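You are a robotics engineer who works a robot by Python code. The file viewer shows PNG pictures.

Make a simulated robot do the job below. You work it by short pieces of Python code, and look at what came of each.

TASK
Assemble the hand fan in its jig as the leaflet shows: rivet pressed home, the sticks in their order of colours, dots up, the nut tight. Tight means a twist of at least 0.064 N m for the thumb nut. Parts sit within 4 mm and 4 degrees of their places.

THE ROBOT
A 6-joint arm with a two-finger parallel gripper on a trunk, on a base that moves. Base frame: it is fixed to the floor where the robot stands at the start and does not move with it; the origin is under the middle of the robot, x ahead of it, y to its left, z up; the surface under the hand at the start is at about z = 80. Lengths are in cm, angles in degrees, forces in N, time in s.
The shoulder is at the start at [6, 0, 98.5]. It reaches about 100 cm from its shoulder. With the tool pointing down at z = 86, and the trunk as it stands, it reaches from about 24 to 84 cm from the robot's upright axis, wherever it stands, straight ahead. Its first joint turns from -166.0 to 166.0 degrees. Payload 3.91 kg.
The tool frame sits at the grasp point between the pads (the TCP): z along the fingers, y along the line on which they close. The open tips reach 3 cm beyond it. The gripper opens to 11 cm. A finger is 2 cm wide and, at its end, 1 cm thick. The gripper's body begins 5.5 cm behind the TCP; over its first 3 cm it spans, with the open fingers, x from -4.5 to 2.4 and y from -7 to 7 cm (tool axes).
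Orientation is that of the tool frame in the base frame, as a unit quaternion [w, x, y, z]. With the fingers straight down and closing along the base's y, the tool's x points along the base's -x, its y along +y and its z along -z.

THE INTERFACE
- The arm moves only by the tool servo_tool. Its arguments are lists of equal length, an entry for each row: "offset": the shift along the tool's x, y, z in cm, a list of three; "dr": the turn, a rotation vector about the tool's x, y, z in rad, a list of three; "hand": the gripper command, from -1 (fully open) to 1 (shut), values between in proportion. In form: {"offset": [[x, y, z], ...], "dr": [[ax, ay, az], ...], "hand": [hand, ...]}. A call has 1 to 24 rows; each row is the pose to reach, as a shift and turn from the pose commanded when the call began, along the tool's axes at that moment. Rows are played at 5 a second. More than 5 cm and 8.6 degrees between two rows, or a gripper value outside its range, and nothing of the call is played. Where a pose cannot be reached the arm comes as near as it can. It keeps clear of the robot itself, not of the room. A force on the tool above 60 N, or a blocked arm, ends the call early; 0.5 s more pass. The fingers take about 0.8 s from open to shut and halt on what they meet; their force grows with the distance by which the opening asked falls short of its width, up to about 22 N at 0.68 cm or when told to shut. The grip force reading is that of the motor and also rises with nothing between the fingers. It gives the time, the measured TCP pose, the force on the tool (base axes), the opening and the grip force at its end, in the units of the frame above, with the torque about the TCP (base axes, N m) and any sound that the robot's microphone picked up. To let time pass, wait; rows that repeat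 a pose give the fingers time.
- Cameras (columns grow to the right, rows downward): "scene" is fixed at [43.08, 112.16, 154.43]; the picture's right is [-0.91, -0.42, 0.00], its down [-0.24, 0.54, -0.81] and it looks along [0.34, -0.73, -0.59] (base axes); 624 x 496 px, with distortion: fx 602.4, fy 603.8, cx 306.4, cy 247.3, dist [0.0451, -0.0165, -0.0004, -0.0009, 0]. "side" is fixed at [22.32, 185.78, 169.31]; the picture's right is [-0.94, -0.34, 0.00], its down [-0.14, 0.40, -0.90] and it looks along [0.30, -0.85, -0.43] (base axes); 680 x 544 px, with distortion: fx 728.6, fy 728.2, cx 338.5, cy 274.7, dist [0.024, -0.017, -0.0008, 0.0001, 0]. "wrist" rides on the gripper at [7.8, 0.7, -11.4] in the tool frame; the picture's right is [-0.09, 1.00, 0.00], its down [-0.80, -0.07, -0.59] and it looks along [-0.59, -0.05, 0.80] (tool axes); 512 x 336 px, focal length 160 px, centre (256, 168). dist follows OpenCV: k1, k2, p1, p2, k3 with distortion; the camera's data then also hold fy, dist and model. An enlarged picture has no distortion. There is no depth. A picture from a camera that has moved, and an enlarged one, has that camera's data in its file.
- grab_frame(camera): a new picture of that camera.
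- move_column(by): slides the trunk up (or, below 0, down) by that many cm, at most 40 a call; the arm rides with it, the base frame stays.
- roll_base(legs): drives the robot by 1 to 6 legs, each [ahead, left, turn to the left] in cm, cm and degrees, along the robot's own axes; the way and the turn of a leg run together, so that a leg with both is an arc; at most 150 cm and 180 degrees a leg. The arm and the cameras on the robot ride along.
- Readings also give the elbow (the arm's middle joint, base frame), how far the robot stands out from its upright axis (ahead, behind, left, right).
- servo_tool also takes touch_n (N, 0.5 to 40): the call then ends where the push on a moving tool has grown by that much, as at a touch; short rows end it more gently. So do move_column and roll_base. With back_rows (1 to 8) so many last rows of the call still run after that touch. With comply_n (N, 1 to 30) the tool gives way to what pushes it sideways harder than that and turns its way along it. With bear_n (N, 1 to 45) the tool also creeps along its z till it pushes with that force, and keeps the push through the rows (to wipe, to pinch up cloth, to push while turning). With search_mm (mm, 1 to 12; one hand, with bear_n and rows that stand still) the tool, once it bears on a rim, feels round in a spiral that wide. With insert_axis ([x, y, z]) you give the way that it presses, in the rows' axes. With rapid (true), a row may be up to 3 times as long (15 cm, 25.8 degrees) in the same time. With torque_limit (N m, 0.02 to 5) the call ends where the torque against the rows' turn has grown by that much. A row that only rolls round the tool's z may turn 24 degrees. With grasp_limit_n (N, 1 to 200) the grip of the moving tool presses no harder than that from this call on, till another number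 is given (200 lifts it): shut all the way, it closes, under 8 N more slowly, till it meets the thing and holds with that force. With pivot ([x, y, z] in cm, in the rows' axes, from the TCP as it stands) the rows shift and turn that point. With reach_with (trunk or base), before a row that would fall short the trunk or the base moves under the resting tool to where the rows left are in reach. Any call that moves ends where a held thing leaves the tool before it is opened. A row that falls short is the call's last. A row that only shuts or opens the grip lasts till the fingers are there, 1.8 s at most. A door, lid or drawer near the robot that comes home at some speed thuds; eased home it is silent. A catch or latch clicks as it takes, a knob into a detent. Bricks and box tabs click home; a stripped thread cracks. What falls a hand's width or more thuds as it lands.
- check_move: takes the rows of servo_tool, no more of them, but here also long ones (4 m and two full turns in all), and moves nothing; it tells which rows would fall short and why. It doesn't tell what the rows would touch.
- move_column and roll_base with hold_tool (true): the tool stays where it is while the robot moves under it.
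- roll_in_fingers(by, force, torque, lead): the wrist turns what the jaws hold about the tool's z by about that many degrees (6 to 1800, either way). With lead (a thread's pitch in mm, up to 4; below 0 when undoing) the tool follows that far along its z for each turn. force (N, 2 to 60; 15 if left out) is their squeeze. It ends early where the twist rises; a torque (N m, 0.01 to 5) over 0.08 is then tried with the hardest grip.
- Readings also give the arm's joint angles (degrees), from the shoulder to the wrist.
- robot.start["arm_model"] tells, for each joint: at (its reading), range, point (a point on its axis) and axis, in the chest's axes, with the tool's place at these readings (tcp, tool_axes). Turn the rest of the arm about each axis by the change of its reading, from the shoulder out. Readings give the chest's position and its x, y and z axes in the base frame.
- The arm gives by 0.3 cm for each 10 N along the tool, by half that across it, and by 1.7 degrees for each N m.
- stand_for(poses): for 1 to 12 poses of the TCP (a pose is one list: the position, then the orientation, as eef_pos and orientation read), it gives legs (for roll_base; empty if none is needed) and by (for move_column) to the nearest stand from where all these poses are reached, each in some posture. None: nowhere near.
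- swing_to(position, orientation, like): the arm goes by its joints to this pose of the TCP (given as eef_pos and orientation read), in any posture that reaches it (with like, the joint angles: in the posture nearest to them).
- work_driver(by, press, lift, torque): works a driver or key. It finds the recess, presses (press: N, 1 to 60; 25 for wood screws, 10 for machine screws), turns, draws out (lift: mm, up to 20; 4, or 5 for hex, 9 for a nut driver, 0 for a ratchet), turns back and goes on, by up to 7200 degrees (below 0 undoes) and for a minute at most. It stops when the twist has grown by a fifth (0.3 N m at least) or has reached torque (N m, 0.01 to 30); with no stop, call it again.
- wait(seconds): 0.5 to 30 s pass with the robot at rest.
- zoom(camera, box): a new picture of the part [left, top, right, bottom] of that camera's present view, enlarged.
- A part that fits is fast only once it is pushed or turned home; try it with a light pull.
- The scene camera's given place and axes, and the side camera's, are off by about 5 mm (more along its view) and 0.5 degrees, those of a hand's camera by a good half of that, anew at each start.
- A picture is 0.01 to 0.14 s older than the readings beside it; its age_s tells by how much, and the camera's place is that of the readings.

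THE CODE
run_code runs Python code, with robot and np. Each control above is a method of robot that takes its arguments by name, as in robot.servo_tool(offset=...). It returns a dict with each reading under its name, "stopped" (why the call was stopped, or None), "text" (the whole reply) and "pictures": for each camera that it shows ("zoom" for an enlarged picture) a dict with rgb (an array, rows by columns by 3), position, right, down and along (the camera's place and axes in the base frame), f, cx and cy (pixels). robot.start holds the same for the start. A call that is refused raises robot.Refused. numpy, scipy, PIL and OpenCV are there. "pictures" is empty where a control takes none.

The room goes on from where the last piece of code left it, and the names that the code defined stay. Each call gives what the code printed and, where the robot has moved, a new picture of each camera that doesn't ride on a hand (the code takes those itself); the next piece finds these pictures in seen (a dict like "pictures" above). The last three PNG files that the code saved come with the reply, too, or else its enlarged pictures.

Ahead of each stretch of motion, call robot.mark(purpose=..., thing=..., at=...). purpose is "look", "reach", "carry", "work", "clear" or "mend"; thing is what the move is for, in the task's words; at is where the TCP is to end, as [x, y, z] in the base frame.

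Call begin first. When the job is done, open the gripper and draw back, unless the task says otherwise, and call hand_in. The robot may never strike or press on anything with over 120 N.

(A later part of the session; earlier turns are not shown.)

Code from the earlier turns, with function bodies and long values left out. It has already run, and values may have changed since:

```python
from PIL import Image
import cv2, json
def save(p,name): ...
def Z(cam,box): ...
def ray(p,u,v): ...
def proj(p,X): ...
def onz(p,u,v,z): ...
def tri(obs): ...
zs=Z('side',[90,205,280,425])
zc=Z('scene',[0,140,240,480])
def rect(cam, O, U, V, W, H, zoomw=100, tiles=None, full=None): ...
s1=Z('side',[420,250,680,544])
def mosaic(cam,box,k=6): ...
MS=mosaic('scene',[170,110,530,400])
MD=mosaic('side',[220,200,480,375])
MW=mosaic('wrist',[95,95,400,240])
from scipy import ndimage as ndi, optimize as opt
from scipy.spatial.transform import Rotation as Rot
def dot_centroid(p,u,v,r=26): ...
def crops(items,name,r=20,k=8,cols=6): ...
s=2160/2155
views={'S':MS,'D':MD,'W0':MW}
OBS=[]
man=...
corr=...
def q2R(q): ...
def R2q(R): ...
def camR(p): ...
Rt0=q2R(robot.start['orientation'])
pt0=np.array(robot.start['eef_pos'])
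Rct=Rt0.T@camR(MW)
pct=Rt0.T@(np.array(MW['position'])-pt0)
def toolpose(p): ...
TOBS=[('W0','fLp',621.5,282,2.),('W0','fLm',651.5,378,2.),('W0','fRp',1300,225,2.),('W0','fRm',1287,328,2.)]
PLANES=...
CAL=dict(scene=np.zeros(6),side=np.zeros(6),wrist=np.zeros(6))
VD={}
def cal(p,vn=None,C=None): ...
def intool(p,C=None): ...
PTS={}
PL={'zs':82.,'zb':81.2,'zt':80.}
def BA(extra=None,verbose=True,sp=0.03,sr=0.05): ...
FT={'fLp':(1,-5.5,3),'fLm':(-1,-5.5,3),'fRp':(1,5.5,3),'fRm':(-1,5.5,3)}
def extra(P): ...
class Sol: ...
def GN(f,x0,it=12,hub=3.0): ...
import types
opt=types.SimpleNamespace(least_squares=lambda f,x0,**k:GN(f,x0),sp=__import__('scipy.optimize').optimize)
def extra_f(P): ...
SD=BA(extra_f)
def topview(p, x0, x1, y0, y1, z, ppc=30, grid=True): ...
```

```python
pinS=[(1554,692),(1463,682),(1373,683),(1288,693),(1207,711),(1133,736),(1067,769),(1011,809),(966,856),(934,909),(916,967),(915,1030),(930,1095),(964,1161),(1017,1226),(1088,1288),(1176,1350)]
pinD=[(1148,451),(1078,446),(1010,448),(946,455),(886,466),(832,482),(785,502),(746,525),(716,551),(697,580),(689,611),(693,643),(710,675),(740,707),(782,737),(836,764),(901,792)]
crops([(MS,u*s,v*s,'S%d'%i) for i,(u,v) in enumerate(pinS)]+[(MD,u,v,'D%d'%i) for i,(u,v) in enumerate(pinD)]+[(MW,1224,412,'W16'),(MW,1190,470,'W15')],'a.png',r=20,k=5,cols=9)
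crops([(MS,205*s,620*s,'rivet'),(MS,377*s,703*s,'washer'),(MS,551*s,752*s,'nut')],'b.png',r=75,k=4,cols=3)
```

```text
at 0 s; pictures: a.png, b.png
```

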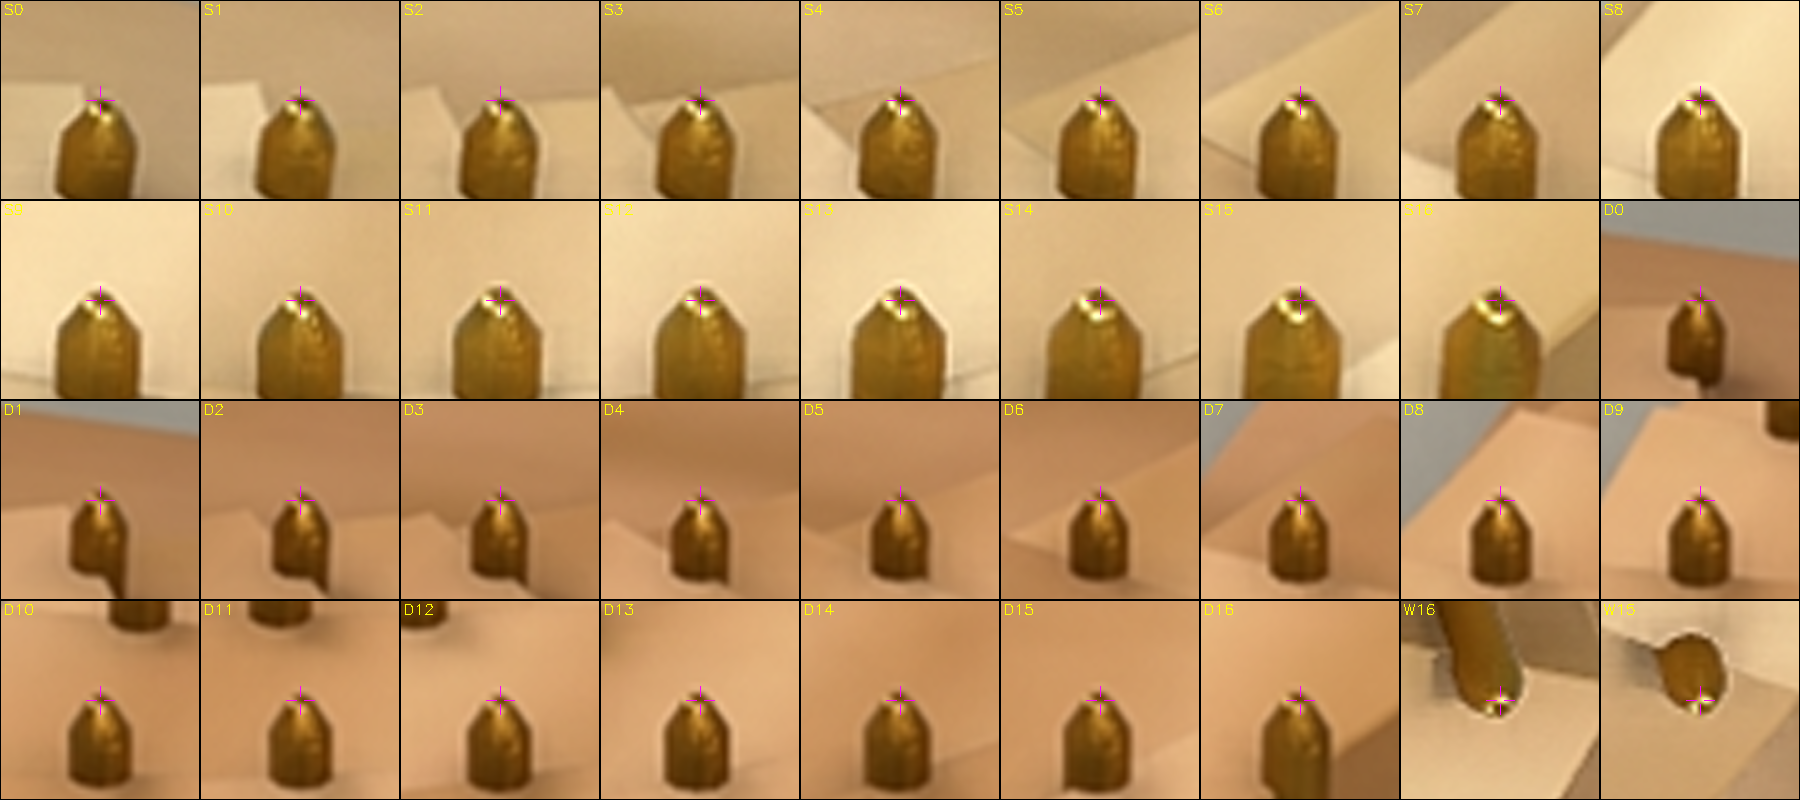

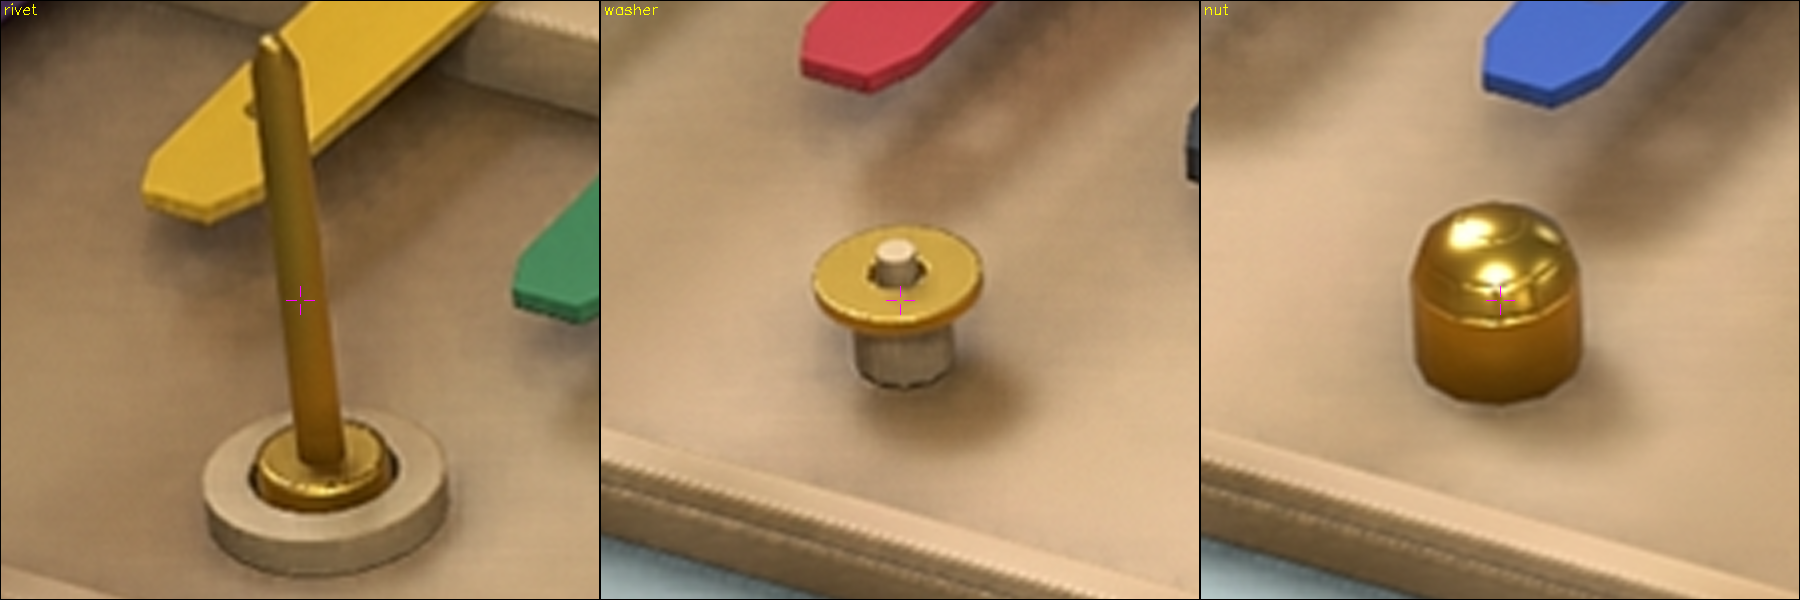

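```python
cS,cD=cal(MS),cal(MD)
H0=PTS['hole']
for i in range(17):
    X,r_=tri([(cS,pinS[i][0]*s,pinS[i][1]*s),(cD,*pinD[i])]); d=X-H0
    print(i,X,round(r_[0],3),'R',np.hypot(d[0],d[1]).round(2),'ang',np.degrees(np.arctan2(d[1],d[0])).round(2),'h',d[2].round(2))
def cp(u0,v0,x,y,r=75,k=4): return (u0-r+x/k, v0-r+y/k)
pw=cp(377*s,703*s,898-600,273); print('washer',tri([(cS,*pw),(cD,242,495.5)]))
pt=cp(205*s,620*s,270,40); print('rivet tip',tri([(cS,*pt),(cD,100,394)]))
ph=cp(205*s,620*s,323,457)
for z in (80.9,81.1,81.3): print('rivet head top',onz(cS,*ph,z))
pn=cp(551*s,752*s,1497-1200,280); print('nut',tri([(cS,*pn),(cD,383.5,520)]))
crops([(MD,242,497,'washer'),(MD,383,524,'nut'),(MD,100,410,'rivet')],'b.png',r=40,k=6,cols=3)
# table edge, leg, platform
print('table edge',onz(cS,1955*s,905*s,80.06),onz(cS,1678*s,1730*s,80.06))
s1['cam']='side'; c1_=cal(s1)
print('leg foot',onz(c1_,254,364,0))
for z in (78,80.5): print('platform top front corners',onz(c1_,497,133,z),onz(c1_,507,57,z))
zs['cam']='side'; zc['cam']='scene'
for o in [((386,26),(222,13)),((537,286),(351,219)),((324,516),(121,479))]: print('leaflet',tri([(cal(zs),*o[0]),(cal(zc),*o[1])]))
```

```text
0 [63.673  6.23  82.03 ] 0.018 R 21.01 ang -71.91 h 0.66
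1 [66.671  7.521 82.392] 0.001 R 20.97 ang -62.99 h 1.03
2 [69.448  9.267 82.631] 0.002 R 20.93 ang -54.01 h 1.27
3 [71.863 11.481 82.884] 0.003 R 20.82 ang -45.02 h 1.52
4 [73.908 14.173 83.214] 0.001 R 20.63 ang -35.67 h 1.85
5 [75.631 16.822 83.338] 0.003 R 20.73 ang -26.91 h 1.97
6 [76.877 19.783 83.501] 0.009 R 20.75 ang -18.03 h 2.14
7 [77.614 22.964 83.725] 0.005 R 20.72 ang -9.0 h 2.36
8 [77.839 26.28  83.983] 0.003 R 20.69 ang 0.21 h 2.62
9 [77.567 29.514 84.184] 0.003 R 20.69 ang 9.21 h 2.82
10 [76.822 32.636 84.362] 0.01 R 20.7 ang 18.1 h 3.0
11 [75.544 35.685 84.594] 0.005 R 20.69 ang 27.27 h 3.23
12 [73.827 38.496 84.841] 0.008 R 20.72 ang 36.39 h 3.47
13 [71.727 40.888 84.99 ] 0.016 R 20.69 ang 45.21 h 3.62
14 [69.268 42.93  85.153] 0.005 R 20.66 ang 54.07 h 3.79
15 [66.498 44.607 85.355] 0.001 R 20.64 ang 63.07 h 3.99
16 [63.496 45.812 85.336] 0.002 R 20.61 ang 72.06 h 3.97
washer (array([101.929,  23.092,  81.266]), [np.float64(0.0006332939048105432), np.float64(0.0006332939048231779)])
rivet tip (array([108.85 ,  23.196,  85.387]), [np.float64(0.04042466924541223), np.float64(0.040424669245429055)])
rivet head top [108.901  23.124  80.9  ]
rivet head top [108.721  23.368  81.1  ]
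rivet head top [108.542  23.613  81.3  ]
nut (array([94.856, 23.196, 81.23 ]), [np.float64(0.00284325157244324), np.float64(0.0028432515724620406)])
table edge [48.63   9.982 80.06 ] [48.524 48.174 80.06 ]
leg foot [ 53.077 -27.927   0.   ]
platform top front corners [16.981 10.154 78.   ] [ 16.6   -15.521  78.   ]
platform top front corners [17.123 14.976 80.5  ] [16.753 -9.992 80.5  ]
leaflet (array([107.582,  40.535, 106.421]), [np.float64(0.02180423772520403), np.float64(0.02180423772520503)])
leaflet (array([92.973, 39.9  , 79.86 ]), [np.float64(0.0001695852411762926), np.float64(0.00016958524116608855)])
leaflet (array([92.834, 81.911, 80.427]), [np.float64(0.07582519383399013), np.float64(0.07582519383397697)])
at 0 s; pictures: b.png
```

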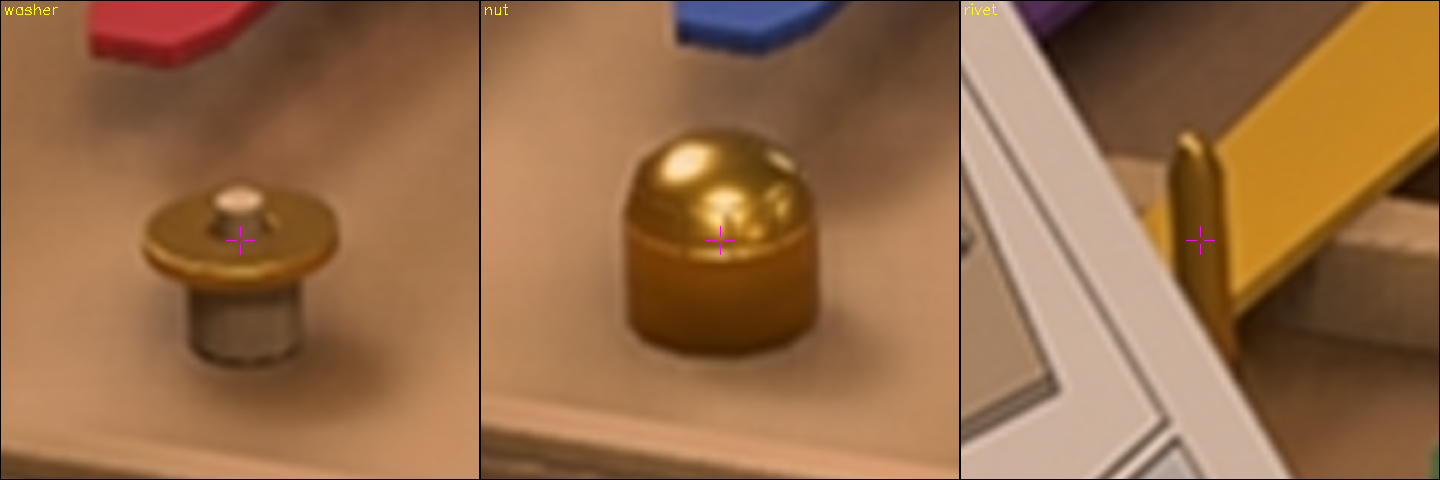

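```python
ra=Z('scene',[180,0,390,168]); ra['cam']='scene'; save(ra,'a.png')
rb=Z('side',[220,85,390,240]); rb['cam']='side'; save(rb,'b.png')
def ony(p,u,v,y):
    d=ray(p,u,v); o=np.array(p['position']); return o+d*(y-o[1])/d[1]
for uv in [(497,133),(494,178),(680,206)]: print(ony(c1_,*uv,12.5))
print('table far corner',tri([(cS,580*s,48*s),(cD,318,79)]))
```

```text
[17.05  12.5   79.216]
[16.473 12.5   72.215]
[-7.175 12.5   72.62 ]
table far corner (array([122.236, -30.793,  79.992]), [np.float64(0.04513087159751746), np.float64(0.04513087159751919)])
at 0 s; pictures: a.png, b.png
```

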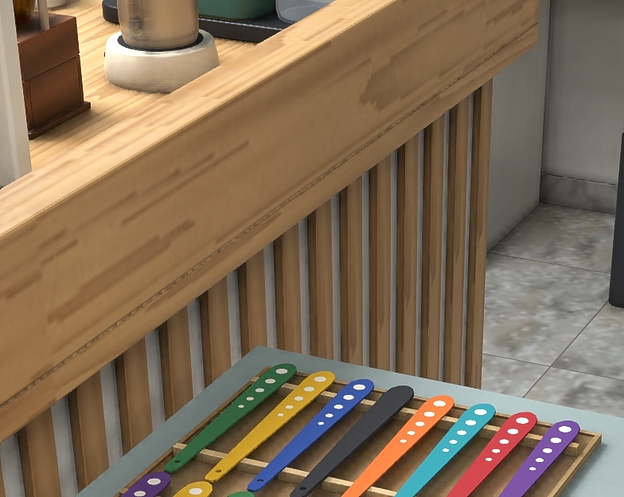

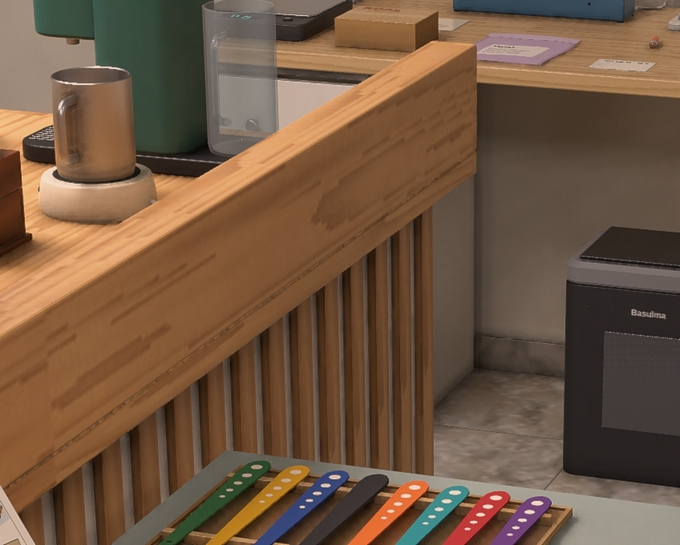

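```python
X,r_=tri([(cal(ra),537,42),(cal(rb),476,172)]); print('counter lower corner',X,r_)
X2,r_=tri([(cal(ra),368,87),(cal(rb),322,216)]); print('knot',X2,r_)
def onx(p,u,v,x):
    d=ray(p,u,v); o=np.array(p['position']); return o+d*(x-o[0])/d[0]
for uv in [(476,45),(476,172),(0,370),(20,518)]: print(onx(cal(rb),*uv,X[0]))
def Rpsi(psi):
    c,s_=np.cos(np.radians(psi)),np.sin(np.radians(psi)); x=np.array([c,s_,0]); z=np.array([0,0,-1.]); return np.array([x,np.cross(z,x),z]).T
poses=[[115.9,10.6,84.2]+R2q(Rpsi(90)),[115.95,-12.75,84.2]+R2q(Rpsi(90)),[115.95,-12.75,93]+R2q(Rpsi(90)),[108.9,23.2,85.5]+R2q(Rpsi(180)),[57.15,26.2,86]+R2q(Rpsi(180)),[60.4,18.35,84.4]+R2q(Rpsi(112.5)),[60.4,34,88]+R2q(Rpsi(247.5))]
print(robot.stand_for(poses=[list(map(float,p)) for p in poses]))
```

```text
counter lower corner [ 126.751 -118.885   86.027] [np.float64(0.06071629455985064), np.float64(0.060716294559860516)]
knot [124.934 -62.523  95.457] [np.float64(0.4380700199721761), np.float64(0.4380700199721899)]
[ 126.751 -118.832  102.028]
[ 126.751 -119.029   85.952]
[126.751   4.096  98.948]
[126.751   2.678  84.992]
{'stopped': None, 'text': 'legs: [[52.5, 7.5, 0.0], [0.0, 0.0, 15.0]]\nby: -20.0', 'legs': [[52.5, 7.5, 0.0], [0.0, 0.0, 15.0]], 'by': -20.0, 'pictures': {}}
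at 0 s; pictures: scene, side
```

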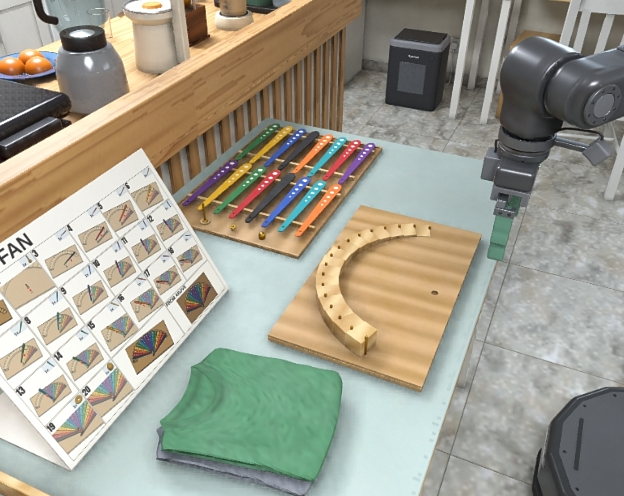

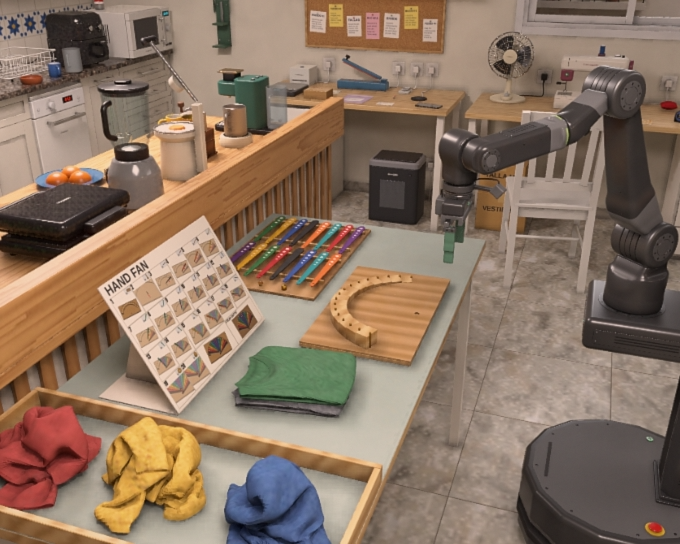

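```python
rc=Z('scene',[0,60,260,268]); rc['cam']='scene'; save(rc,'a.png')
rd=Z('side',[0,170,300,410]); rd['cam']='side'; save(rd,'b.png')
for uv in [(476,45),(330,135),(0,370)]: print('top',onz(cal(rb),*uv,102.03))
for uv in [(476,172),(20,518)]: print('bot',onz(cal(rb),*uv,86.0))
for uv in [(537,45),(0,445)]: print('bot S',onz(cal(ra),*uv,86.0))
for uv in [(0,238),(388,0)]: print('top S',onz(cal(ra),*uv,102.03))
```

```text
top [ 126.748 -118.823  102.03 ]
top [126.48  -69.602 102.03 ]
top [122.145  12.088 102.03 ]
bot [ 126.691 -118.853   86.   ]
bot [125.496   4.874  86.   ]
bot S [ 126.389 -117.805   86.   ]
bot S [125.936   6.588  86.   ]
top S [126.188   2.767 102.03 ]
top S [127.516 -72.696 102.03 ]
at 0 s; pictures: a.png, b.png
```

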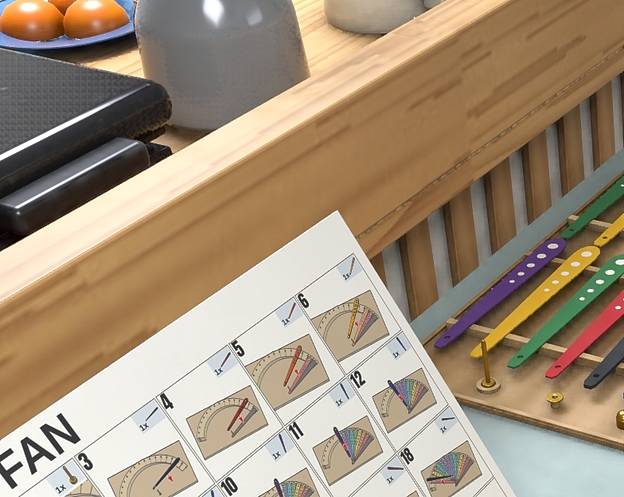

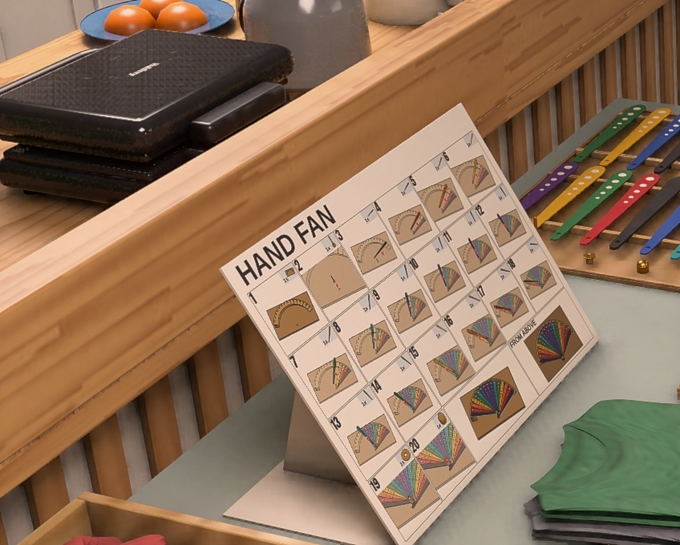

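```python
wt_=intool(dict(robot.start['pictures'].get('wrist',robot.grab_frame(camera='wrist')['pictures']['wrist']),cam='wrist'))
print('body corners',onx(wt_,442,295,2.3),onx(wt_,72,305,2.3))
LOG=[]
def show(r):
    global LAST
    LAST=r; LOG.append(r['text'])
    print({k:r[k] for k in ('stopped','time_s','eef_pos','orientation','force','ft_torque','opening','grip_force') if k in r}, 'trunk',r.get('trunk travel left (down, up)'))
    ex=[l for l in r['text'].split('\n') if l.split(':')[0] not in ('time_s','eef_pos','orientation','force','ft_torque','opening','grip_force','joint angles','elbow','trunk travel left (down, up)','robot x, y, heading','stands out','chest position','chest axes')]
    if ex: print('  >>',ex)
    return r
robot.mark(purpose='reach',thing='rivet',at=[108.9,23.2,85.5])
r=show(robot.move_column(by=14))
if r['chest position'][2]>111:
    r=show(robot.roll_base(legs=[[33.5,0,0]]))
print(r['text'])
```

```text
body corners [ 2.3  5.1 -9.9] [ 2.3   -5.01  -9.907]
{'stopped': None, 'time_s': 2.2, 'eef_pos': [47.48, 36.65, 120.98], 'orientation': [0.0, 0.001, 1.0, -0.001], 'force': [0.4, 0.1, 0.9], 'ft_torque': [0.02, -0.01, 0.0], 'opening': 11.0, 'grip_force': 0.0} trunk [-54.0, 0.0]
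{'stopped': None, 'time_s': 4.8, 'eef_pos': [80.76, 36.48, 121.15], 'orientation': [0.0, 0.001, 1.0, -0.001], 'force': [0.2, -0.2, 0.0], 'ft_torque': [-0.02, -0.01, 0.03], 'opening': 11.0, 'grip_force': 0.0} trunk [-54.0, 0.0]
time_s: 4.8
eef_pos: [80.76, 36.48, 121.15]
orientation: [0.0, 0.001, 1.0, -0.001]
force: [0.2, -0.2, 0.0]
ft_torque: [-0.02, -0.01, 0.03]
opening: 11.0
grip_force: 0.0
joint angles: [-48.1, 33.6, 0.0, 63.4, 0.0, 83.1, 48.1]
elbow: [52.3, 14.84, 151.22]
trunk travel left (down, up): [-54.0, 0.0]
robot x, y, heading: [33.51, 0.11, -0.0]
stands out: [52.6, 28.0, 45.9, 28.0]
chest position: [33.54, 0.19, 112.38]
chest axes: [[1.0, 0.0, -0.001], [0.0, 1.0, -0.0013], [0.0009, 0.0013, 1.0]]
at 5 s; pictures: scene, side
```

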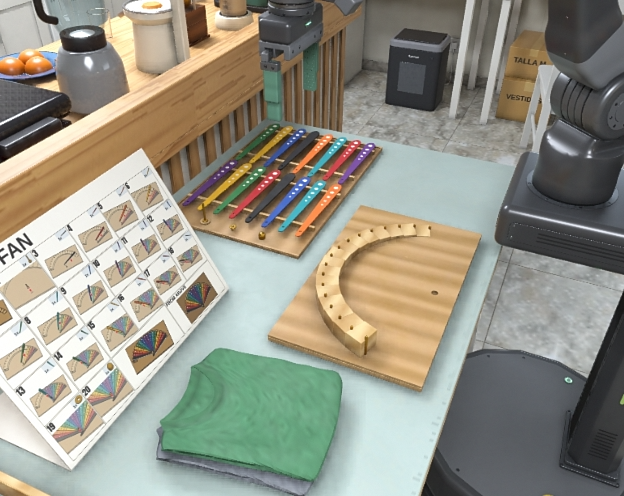

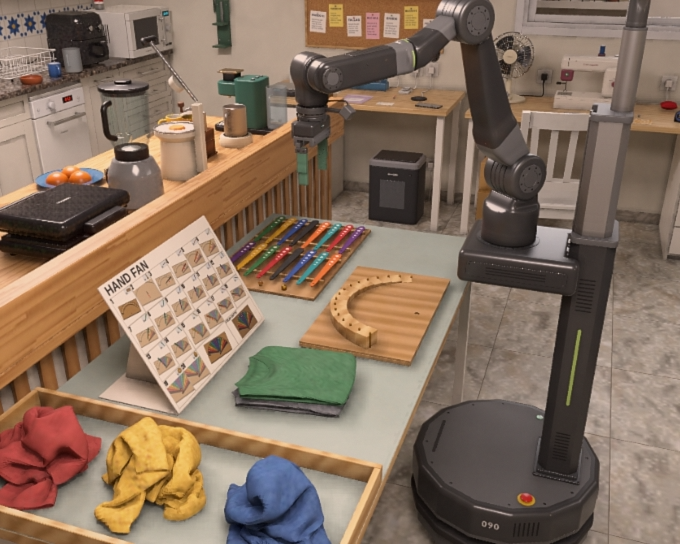

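```python
W1=mosaic('wrist',[60,0,330,200]); views['W1']=W1; save(W1,'a.png'); print({k:v for k,v in W1.items() if k!='rgb'}, toolpose(W1))
```

```text
{'position': array([ 72.97,  37.21, 132.51]), 'right': array([ 0.087,  0.996, -0.003]), 'down': array([ 0.803, -0.069,  0.593]), 'along': array([ 0.59 , -0.054, -0.805]), 'f': 959.4000000000001, 'cx': 1175.5, 'cy': 1007.5, 'age_s': 0.046, 'cam': 'wrist'} (array([ 80.66 ,  36.434, 121.205]), array([[-1.   ,  0.002, -0.001],
       [ 0.002,  1.   , -0.004],
       [ 0.001, -0.004, -1.   ]]))
at 5 s; pictures: a.png
```

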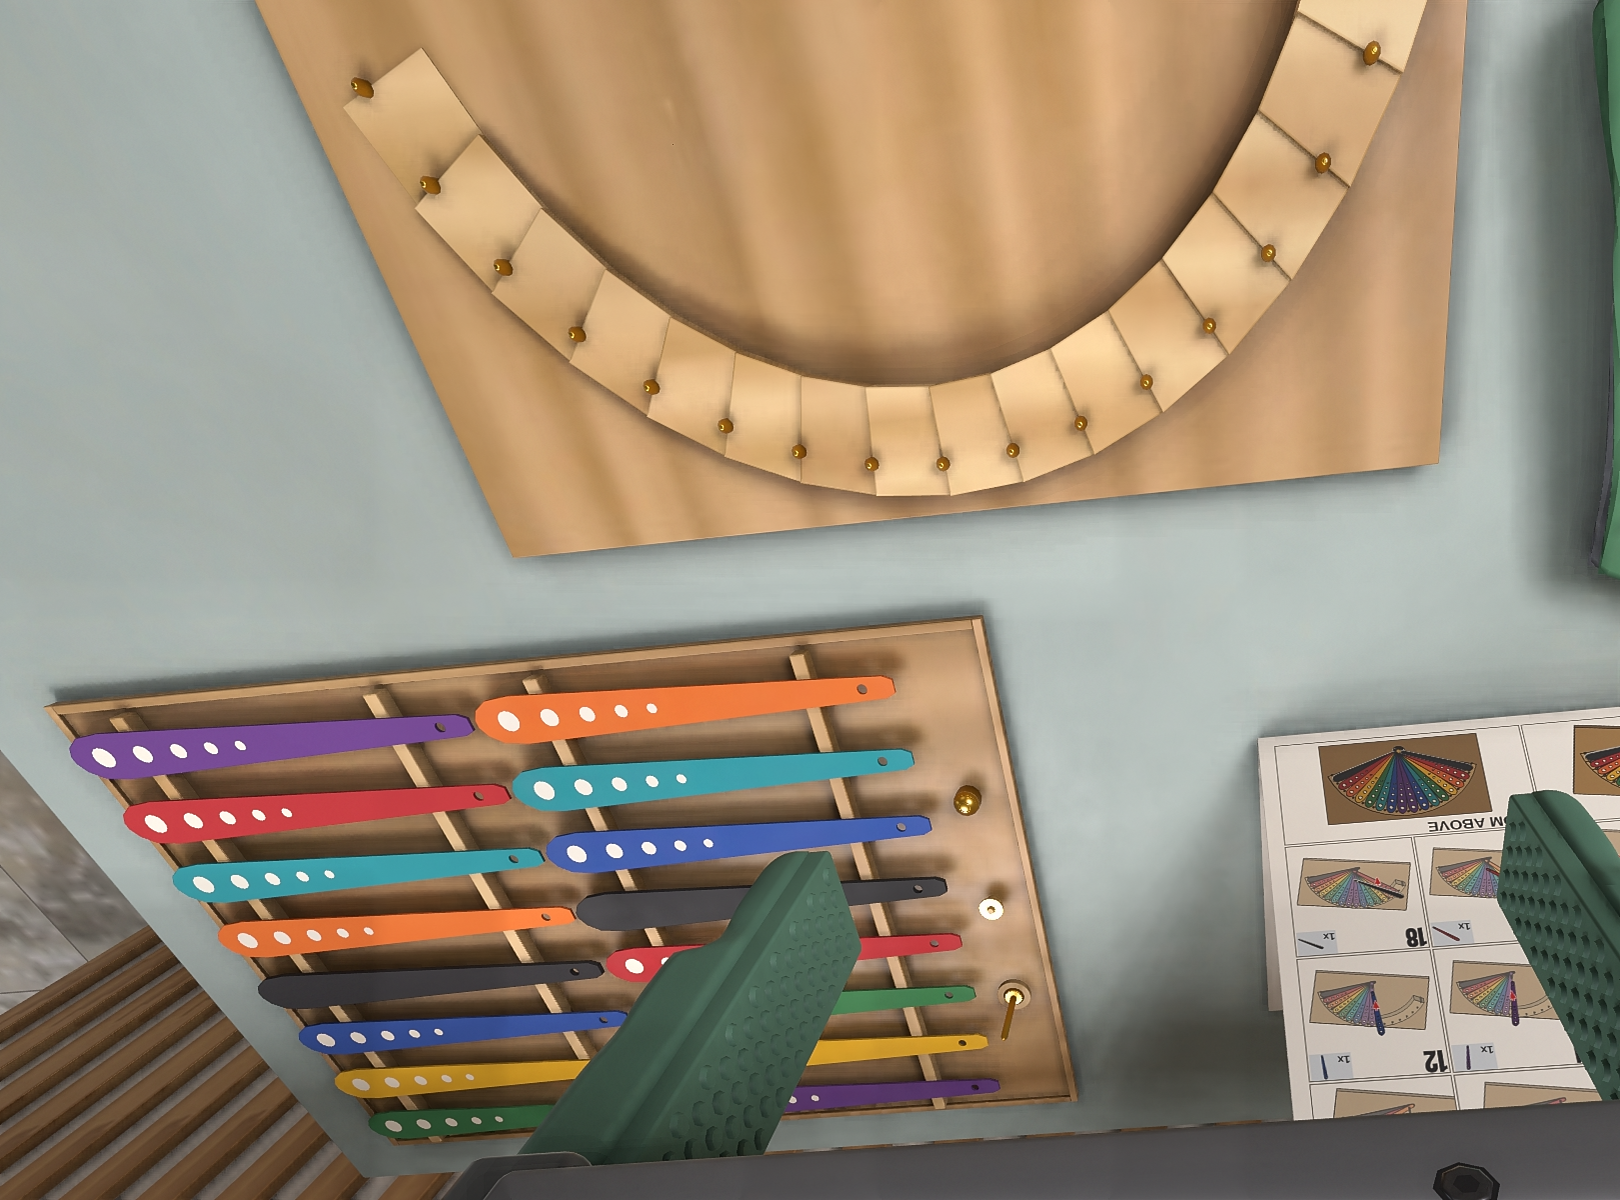

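```python
def patch(p,C,half,ppc,ex=(0,-1,0),ey=(-1,0,0)):
    n=int(2*half*ppc)+1; g=(np.arange(n)-(n-1)/2)/ppc; uu,vv=np.meshgrid(g,g)
    P=np.array(C)+uu[...,None]*np.array(ex)+vv[...,None]*np.array(ey)
    q=proj(p,P).astype(np.float32); return cv2.remap(np.ascontiguousarray(p['rgb']),q[...,0],q[...,1],cv2.INTER_CUBIC)
def sample(p,P):
    q=proj(p,P).astype(np.float32); return cv2.remap(p['rgb'].astype(np.float32),q[...,0],q[...,1],cv2.INTER_LINEAR)
def fitcirc(xy,r0=None):
    keep=np.ones(len(xy),bool); c=xy.mean(0); r=np.linalg.norm(xy-c,axis=1).mean() if r0 is None else r0
    for it in range(15):
        d=xy-c; L=np.linalg.norm(d,axis=1); e=L-r; sc=max(1.48*np.median(np.abs(e)),1e-3); w=1/(1+(e/(2*sc))**2) if it>1 else np.ones(len(e))
        J=np.c_[d/L[:,None],np.ones(len(L))] if r0 is None else d/L[:,None]
        dx=np.linalg.lstsq(J*w[:,None],e*w,rcond=None)[0]; c=c+dx[:2]; r=r+(dx[2] if r0 is None else 0)
    return c,r,sc
def circle(p,C,r,span=0.35,n=72,mode='outer',iters=3,angs=None,fixr=False):
    # rim of a horizontal circle near C, as seen in calibrated picture p
    C=np.array(C,float); im=dict(p); 
    th=np.radians(angs) if angs is not None else np.linspace(0,2*np.pi,n,endpoint=False)
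    for it in range(iters):
        sp_=span if it<iters-1 else span*0.6
        rr=np.linspace(r*(1+sp_),r*(1-sp_),61)
        if mode=='inner': rr=rr[::-1]
        D=np.stack([np.cos(th),np.sin(th),0*th],-1)
        S=sample(p,C+D[:,None,:]*rr[None,:,None])
        S=ndi.gaussian_filter1d(S,1.5,axis=1); G=np.linalg.norm(np.gradient(S,axis=1),axis=2)
        pts=[]
        for i in range(len(th)):
            g=G[i]; thr=max(0.35*g.max(),0.15)
            js=[j for j in range(2,59) if g[j]>=thr and g[j]>=g[max(j-3,0):j+4].max()]
            if not js: continue
            j=js[0]; den=g[j-1]-2*g[j]+g[j+1]; off=0.5*(g[j-1]-g[j+1])/den if den!=0 else 0
            pts.append(C[:2]+D[i,:2]*(rr[j]+off*(rr[1]-rr[0])))
        c,rn,sc=fitcirc(np.array(pts),r if fixr else None); C[:2]=c
        if not fixr: r=rn
    return C,r,sc
pct=np.array([7.8,0.7,-11.4]); CAL['wrist'][:3]=[-0.06,0.09,0.1]; VD.clear()
pt0=pt0
cW=cal(W1)
def adddots(vn,names,shift=(0,0),sig=0.4,r=26):
    p=views[vn]; c=cal(p,vn)
    for n in names:
        uv=proj(c,PTS[n])+shift
        d=dot_centroid(p,*uv,r=r)
        if d is None: print('miss',n); continue
        OBS.append((vn,n,*d[0],sig))
print(proj(cW,PTS['A0d0']),proj(cW,PTS['B7d0']),proj(cW,PTS['A0d4']))
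adddots('W1',[k_+d for k_ in ['A0','A1','A2','B0','B1','B2','B3','B5','B6','B7'] for d in('d0','d4')]+['A4d0','A7d4'],r=20)
OBS+=[('W1','c1',513,557.5,1.2),('W1','c4',1439,464,1.2),('W1','k0',422,47.5,1.2)]
def extra_f(P):
    r=extra(P)[:-1]; w=intool(MW)
    q={n:onz(w,u,v,3) for _,n,u,v,_ in TOBS}
    r.append(np.array([(q['fLp'][1]+q['fRp'][1]+q['fLm'][1]+q['fRm'][1])/4/0.04,(q['fLp'][0]+q['fRp'][0]+q['fLm'][0]+q['fRm'][0])/4/0.06,(q['fRp'][1]+q['fRm'][1]-q['fLp'][1]-q['fLm'][1]-22)/2/0.12]))
    return r
SD=BA(extra_f,sp=0.08,sr=0.08)
for n in ['hole','c1','c2','c3','c4','k0','k1','A0d0','A7d0','B0d0','B7d0']: print(n,PTS[n],SD[n])
```

```text
[511.093 718.84 ] [ 395.306 1123.869] [654.017 705.859]
cost 14.897861353583231 325
scene [ 0.282  0.609 -0.085] [-0.407 -0.205 -0.192] sd [0.194 0.197 0.164] [0.045 0.108 0.084]
side [-0.002 -0.056 -0.206] [-0.186  0.244  0.075] sd [0.345 0.372 0.205] [0.042 0.115 0.067]
wrist [-0.048  0.07   0.141] [-0.095 -0.066  0.047] sd [0.091 0.052 0.128] [0.096 0.114 0.116]
{'zs': np.float64(81.52213790380719), 'zb': np.float64(81.31884089149274), 'zt': np.float64(80.00749194768956)} [0.189 0.184 0.187]
S rms 0.28 worst c4b [-0.702 -0.835] 
D rms 0.35 worst c4b [0.461 1.22 ] 
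W0 rms 0.76 worst k2 [-0.441  1.717] (array([-0.014, -0.031,  0.059]), array([-0.03 , -0.003, -0.019]))
W1 rms 0.35 worst c4 [-0.786 -1.431] (array([ 0.009,  0.021, -0.054]), array([ 0.025, -0.003,  0.013]))
hole [57.272 26.198 81.317] [0.118 0.093 0.185]
c1 [80.288  3.774 81.319] [0.158 0.145 0.185]
c2 [53.335  3.712 81.318] [0.139 0.144 0.185]
c3 [53.227 48.688 81.319] [0.114 0.084 0.185]
c4 [80.184 48.757 81.318] [0.134 0.091 0.185]
k0 [62.815  9.309 81.447] [0.139 0.124 0.19 ]
k1 [62.75  43.154 84.642] [0.116 0.082 0.18 ]
A0d0 [88.081 -0.411 81.522] [0.173 0.144 0.189]
A7d0 [116.072  -0.359  81.522] [0.224 0.18  0.189]
B0d0 [ 88.092 -23.833  81.522] [0.207 0.205 0.189]
B7d0 [116.091 -23.776  81.522] [0.251 0.229 0.189]
at 5 s; pictures: none, as the robot has not moved
```

```python
def hv(w): return float(np.clip(1-2*w/11,-1,1))
ST=dict(p=np.array([80.72,36.47,121.13]),R=Rpsi(180),psi=180.,h=-1.)
def rows_for(Ps,Rs):
    off=[(ST['R'].T@(P-ST['p'])).tolist() for P in Ps]; dr=[Rot.from_matrix(ST['R'].T@R).as_rotvec().tolist() for R in Rs]
    return off,dr
def plan(wps,psi=None,hand=None,v=4.4,acc=1.3,blend=3.0,vend=0.0,rot=(0.1,0.9),hnd=(0.1,0.8),wmax=8.0,nmin=2):
    pts=[ST['p']]+[np.array(w,float) for w in wps]
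    # polyline with rounded corners
    path=[pts[0]]
    for i in range(1,len(pts)-1):
        a_,b_,c_=pts[i-1],pts[i],pts[i+1]; la,lc=np.linalg.norm(a_-b_),np.linalg.norm(c_-b_)
        bl=blend[i-1] if np.ndim(blend) else (blend,blend)
        p0=b_+(a_-b_)/la*min(bl[0],la*(0.5 if i>1 else 0.95)); p1=b_+(c_-b_)/lc*min(bl[1],lc*(0.5 if i<len(pts)-2 else 0.95))
        for t_ in np.linspace(0,1,15): path.append((1-t_)**2*p0+2*t_*(1-t_)*b_+t_**2*p1)
    path.append(pts[-1]); path=np.array(path); S=np.r_[0,np.cumsum(np.linalg.norm(np.diff(path,axis=0),axis=1))]; L=S[-1]
    psi=ST['psi'] if psi is None else psi; dpsi=psi-ST['psi']; h1=ST['h'] if hand is None else hand
    sm=lambda x:np.clip(x,0,1)
    def ease(x):
        x=np.clip(x,0,1); e=0.15; k=1/(1-e)
        return np.where(x<e,k*x*x/(2*e),np.where(x>1-e,1-k*(1-x)**2/(2*e),k*(x-e/2)))
    for n in range(nmin,80):
        t_=np.arange(1,n+1)-0.5; sp_=np.minimum(np.minimum(acc*t_,acc*0.8*(n-t_)+vend),v)
        if sp_.sum()<L: continue
        s_=np.cumsum(sp_)/sp_.sum(); ps=ST['psi']+dpsi*ease((s_-rot[0])/(rot[1]-rot[0]))
        if np.abs(np.diff(np.r_[ST['psi'],ps])).max()<=wmax: break
    Ps=np.stack([np.interp(s_*L,S,path[:,j]) for j in range(3)],1)
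    hs=ST['h']+(h1-ST['h'])*sm((s_-hnd[0])/(hnd[1]-hnd[0]))
    return Ps,ps,hs
TILT=np.eye(3)
def play(Ps,ps,hs,**kw):
    r=None
    for i in range(0,len(Ps),24):
        P_,p_,h_=Ps[i:i+24],ps[i:i+24],hs[i:i+24]; Rs=[TILT@Rpsi(x) for x in p_]
        off,dr=rows_for(P_,Rs)
        r=robot.servo_tool(offset=off,dr=dr,hand=[float(x) for x in h_],**kw); show(r)
        if r['stopped']:
            ST.update(p=np.array(r['eef_pos']),R=Rs[-1],psi=float(p_[-1]),h=float(h_[-1]),lost=True); return r
        ST.update(p=np.array(P_[-1]),R=Rs[-1],psi=float(p_[-1]),h=float(h_[-1]))
        print('   read-cmd',np.array(r['eef_pos'])-ST['p'],np.degrees(Rot.from_matrix(q2R(r['orientation'])@ST['R'].T).as_rotvec()))
    return r
def check(Ps,ps,hs):
    idx=np.unique(np.linspace(0,len(Ps)-1,min(len(Ps),24)).round().astype(int))
    off,dr=rows_for(Ps[idx],[Rpsi(x) for x in ps[idx]]); return robot.check_move(offset=off,dr=dr,hand=[float(x) for x in hs[idx]])['text']
pl=plan([[107.5,24,98],[109.0,23.15,91.5]],hand=hv(3.0),blend=5)
print(len(pl[0]),check(*pl))
# reach test for the farthest sticks and the first placing
print(check(np.array([[116.1,10.6,84.2],[116.1,-12.8,84.2],[116.1,-12.8,92],[60.5,18.3,90],[60.5,18.3,84.3],[60.5,34,87]]),np.array([90,90,90,112.5,112.5,247.5]),np.zeros(6)))
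```

```text
14 every row is in reach
every row is in reach
at 5 s; pictures: scene, side
```

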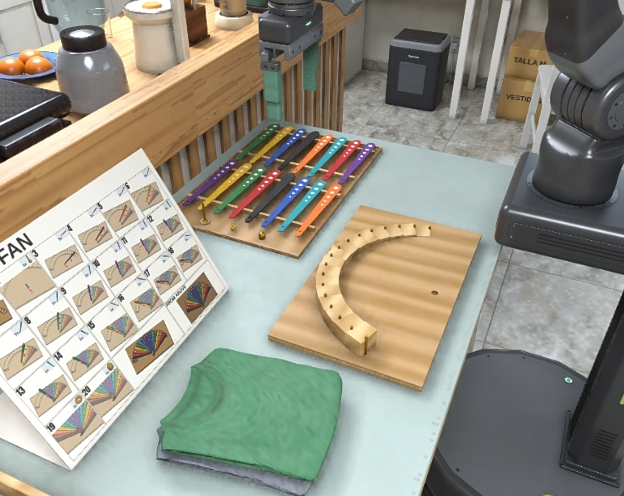

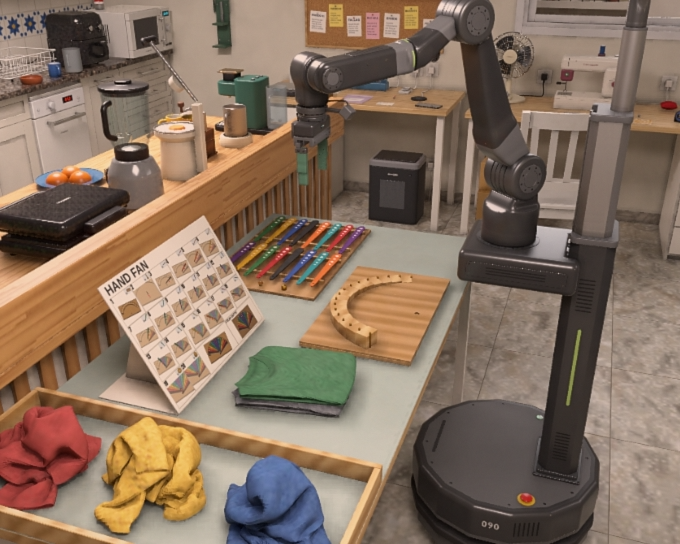

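```python
r=play(*pl); print(r['joint angles'],r['chest position'])
W2=mosaic('wrist',[60,0,330,200]); views['W2']=W2; save(W2,'a.png'); print(toolpose(W2))
```

```text
{'stopped': None, 'time_s': 8.6, 'eef_pos': [108.92, 22.97, 91.56], 'orientation': [0.001, -0.001, 1.0, -0.003], 'force': [0.1, 0.6, -0.1], 'ft_torque': [-0.02, -0.02, -0.06], 'opening': 2.98, 'grip_force': 0.2} trunk [-54.0, 0.0]
  >> ["joints allow a turn about the tool's z of: [140.0, -190.0]"]
   read-cmd [-0.08 -0.18  0.06] [-0.344 -0.115  0.115]
[-23.5, 75.1, 0.0, 33.5, -0.3, 71.3, 23.5] [33.51, 0.23, 112.51]
(array([108.938,  23.056,  91.5  ]), array([[-1.   ,  0.   ,  0.003],
       [ 0.   ,  1.   , -0.004],
       [-0.003, -0.004, -1.   ]]))
at 9 s; pictures: scene, side, a.png
```

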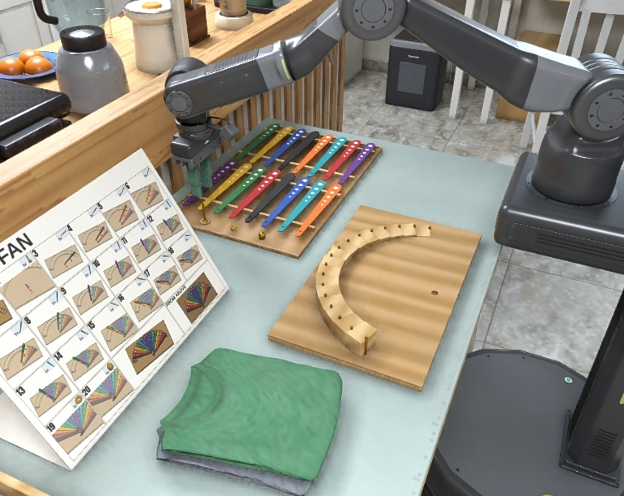

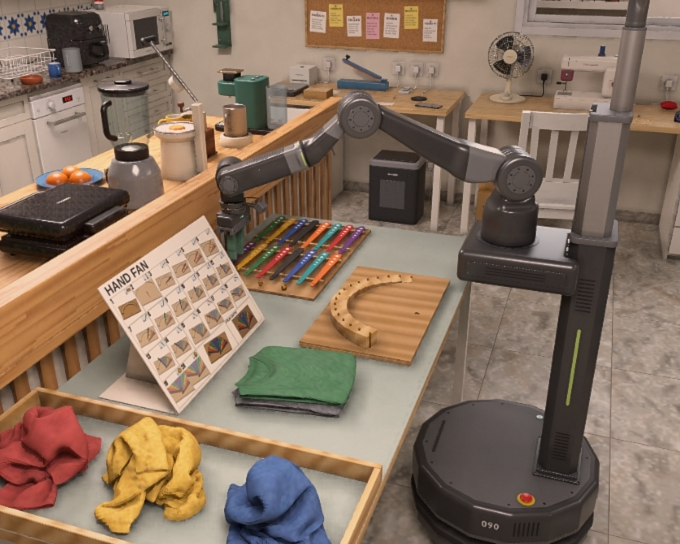

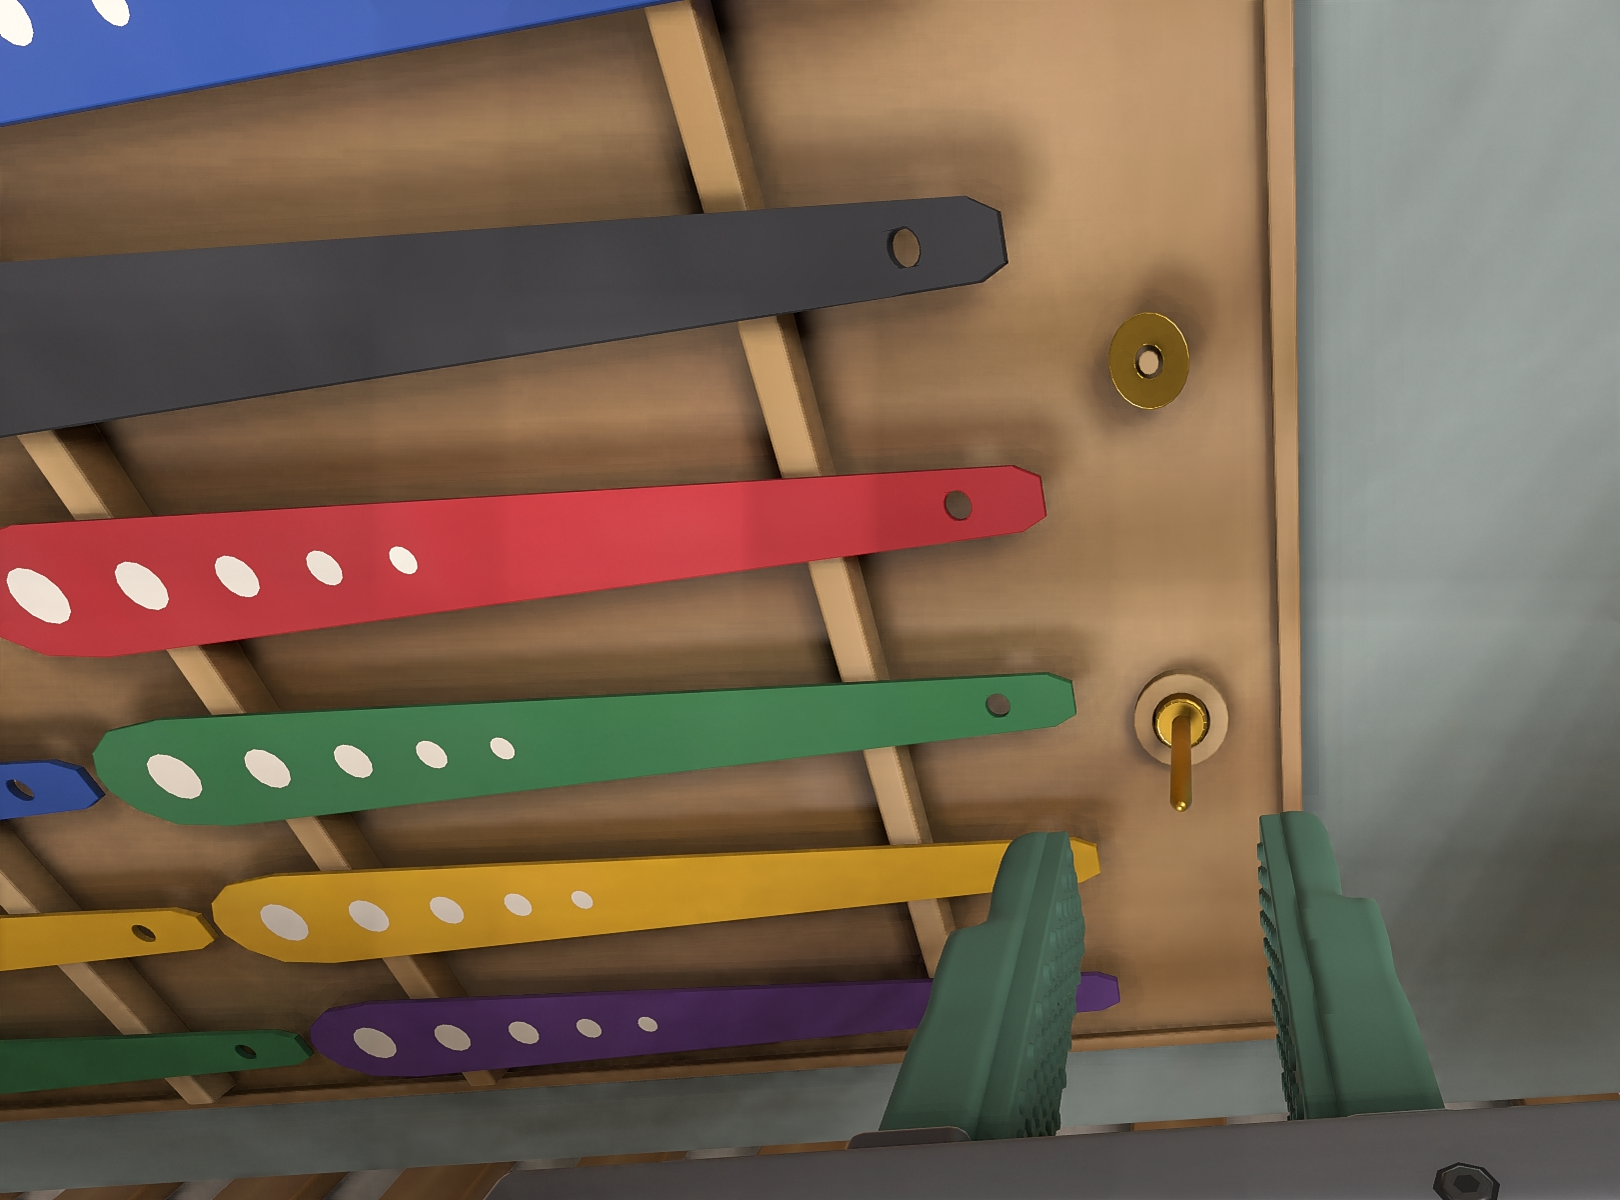

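```python
def adddots2(vn,names,sig=0.4):
    p=views[vn]; c=cal(p,vn)
    for n in names:
        try:
            C,r_,sc=circle(c,PTS[n],0.55 if n.endswith('d0') else 0.26,span=0.6 if n.endswith('d0') else 0.9,mode='inner',iters=4)
            OBS.append((vn,n,*proj(c,C),sig)); print(n,(C-PTS[n]),round(r_,3),round(sc,4))
        except Exception as e: print(n,e)
adddots2('W2',[k_+d for k_ in ['A4','A5','A6','A7'] for d in('d0','d4')],sig=0.6)
SD=BA(extra_f,sp=0.08,sr=0.08,verbose=False)
# stick holes
for row,y in (('A',19.1),('B',-4.3)):
    for i in range(8):
        n=row+str(i)+'h'; guard=n in('A3h','B4h')
        if row+str(i)+'d0' in PTS:
            u_=PTS[row+str(i)+'d4']-PTS[row+str(i)+'d0']; PTS[n]=PTS[row+str(i)+'d0']+u_/np.linalg.norm(u_)*19.47
        else: PTS[n]=np.array([88.07+4*i,y,PL['zs']+0.16])
vis={'S':[r_+str(i) for r_ in 'AB' for i in range(8) if r_+str(i)!='A6'],'W1':['A0','A1','A2','A3','A4','A5','A6','A7','B0','B1','B2','B3','B4','B5'],'W2':['A3','A4','A5','B6','B7']}
items=[];new=[]
for vn,ns in vis.items():
    c=cal(views[vn],vn)
    for k_ in ns:
        C,r_,sc=circle(c,PTS[k_+'h'],0.25,span=0.7,iters=4)
        new.append((vn,k_+'h',*proj(c,C),0.8)); print(vn,k_,(C-PTS[k_+'h'])[:2],round(r_,3),round(sc,3)); items.append((c,*proj(c,C),vn+k_))
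crops(items,'a.png',r=24,k=4,cols=9)
```

```text
A4d0 [ 0.065 -0.01   0.   ] 0.547 0.0057
A4d4 [0.07  0.012 0.   ] 0.26 0.0027
A5d0 [ 0.089 -0.019  0.   ] 0.545 0.0069
A5d4 [0.09  0.007 0.   ] 0.259 0.0037
A6d0 [ 0.111 -0.021  0.   ] 0.545 0.0057
A6d4 [0.114 0.004 0.   ] 0.26 0.0038
A7d0 [ 0.124 -0.02   0.   ] 0.546 0.0068
A7d4 [0.134 0.    0.   ] 0.261 0.0044
S A0 [-0.004  0.044] 0.267 0.011
S A1 [0.001 0.044] 0.268 0.018
S A2 [-0.003  0.039] 0.271 0.016
S A3 [0.043 0.064] 0.278 0.015
S A4 [0.008 0.019] 0.273 0.014
S A5 [-0.001  0.028] 0.274 0.015
S A7 [0.004 0.013] 0.271 0.013
S B0 [-0.006  0.057] 0.275 0.018
S B1 [-0.008  0.056] 0.278 0.024
S B2 [-0.006  0.041] 0.272 0.02
S B3 [0.    0.033] 0.272 0.024
S B4 [0.086 0.064] 0.278 0.016
S B5 [-0.01  0.05] 0.286 0.033
S B6 [-0.014  0.058] 0.274 0.02
S B7 [0.001 0.05 ] 0.273 0.017
W1 A0 [-0.012  0.048] 0.271 0.016
W1 A1 [-0.005  0.044] 0.272 0.018
W1 A2 [-0.021  0.065] 0.303 0.028
W1 A3 [0.039 0.056] 0.281 0.017
W1 A4 [-0.029  0.044] 0.304 0.025
W1 A5 [-0.05   0.044] 0.318 0.027
W1 A6 [-0.005  0.027] 0.276 0.024
W1 A7 [-0.002  0.021] 0.284 0.021
W1 B0 [-0.018  0.07 ] 0.282 0.016
W1 B1 [-0.012  0.069] 0.287 0.019
W1 B2 [-0.017  0.062] 0.283 0.021
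W1 B3 [-0.016  0.05 ] 0.284 0.031
W1 B4 [0.099 0.067] 0.282 0.024
W1 B5 [-0.035  0.075] 0.306 0.029
W2 A3 [0.03  0.085] 0.292 0.005
W2 A4 [0.001 0.044] 0.276 0.005
W2 A5 [-0.006  0.039] 0.276 0.006
W2 B6 [-0.012  0.055] 0.265 0.005
W2 B7 [-0.003  0.052] 0.265 0.006
at 9 s; pictures: a.png
```

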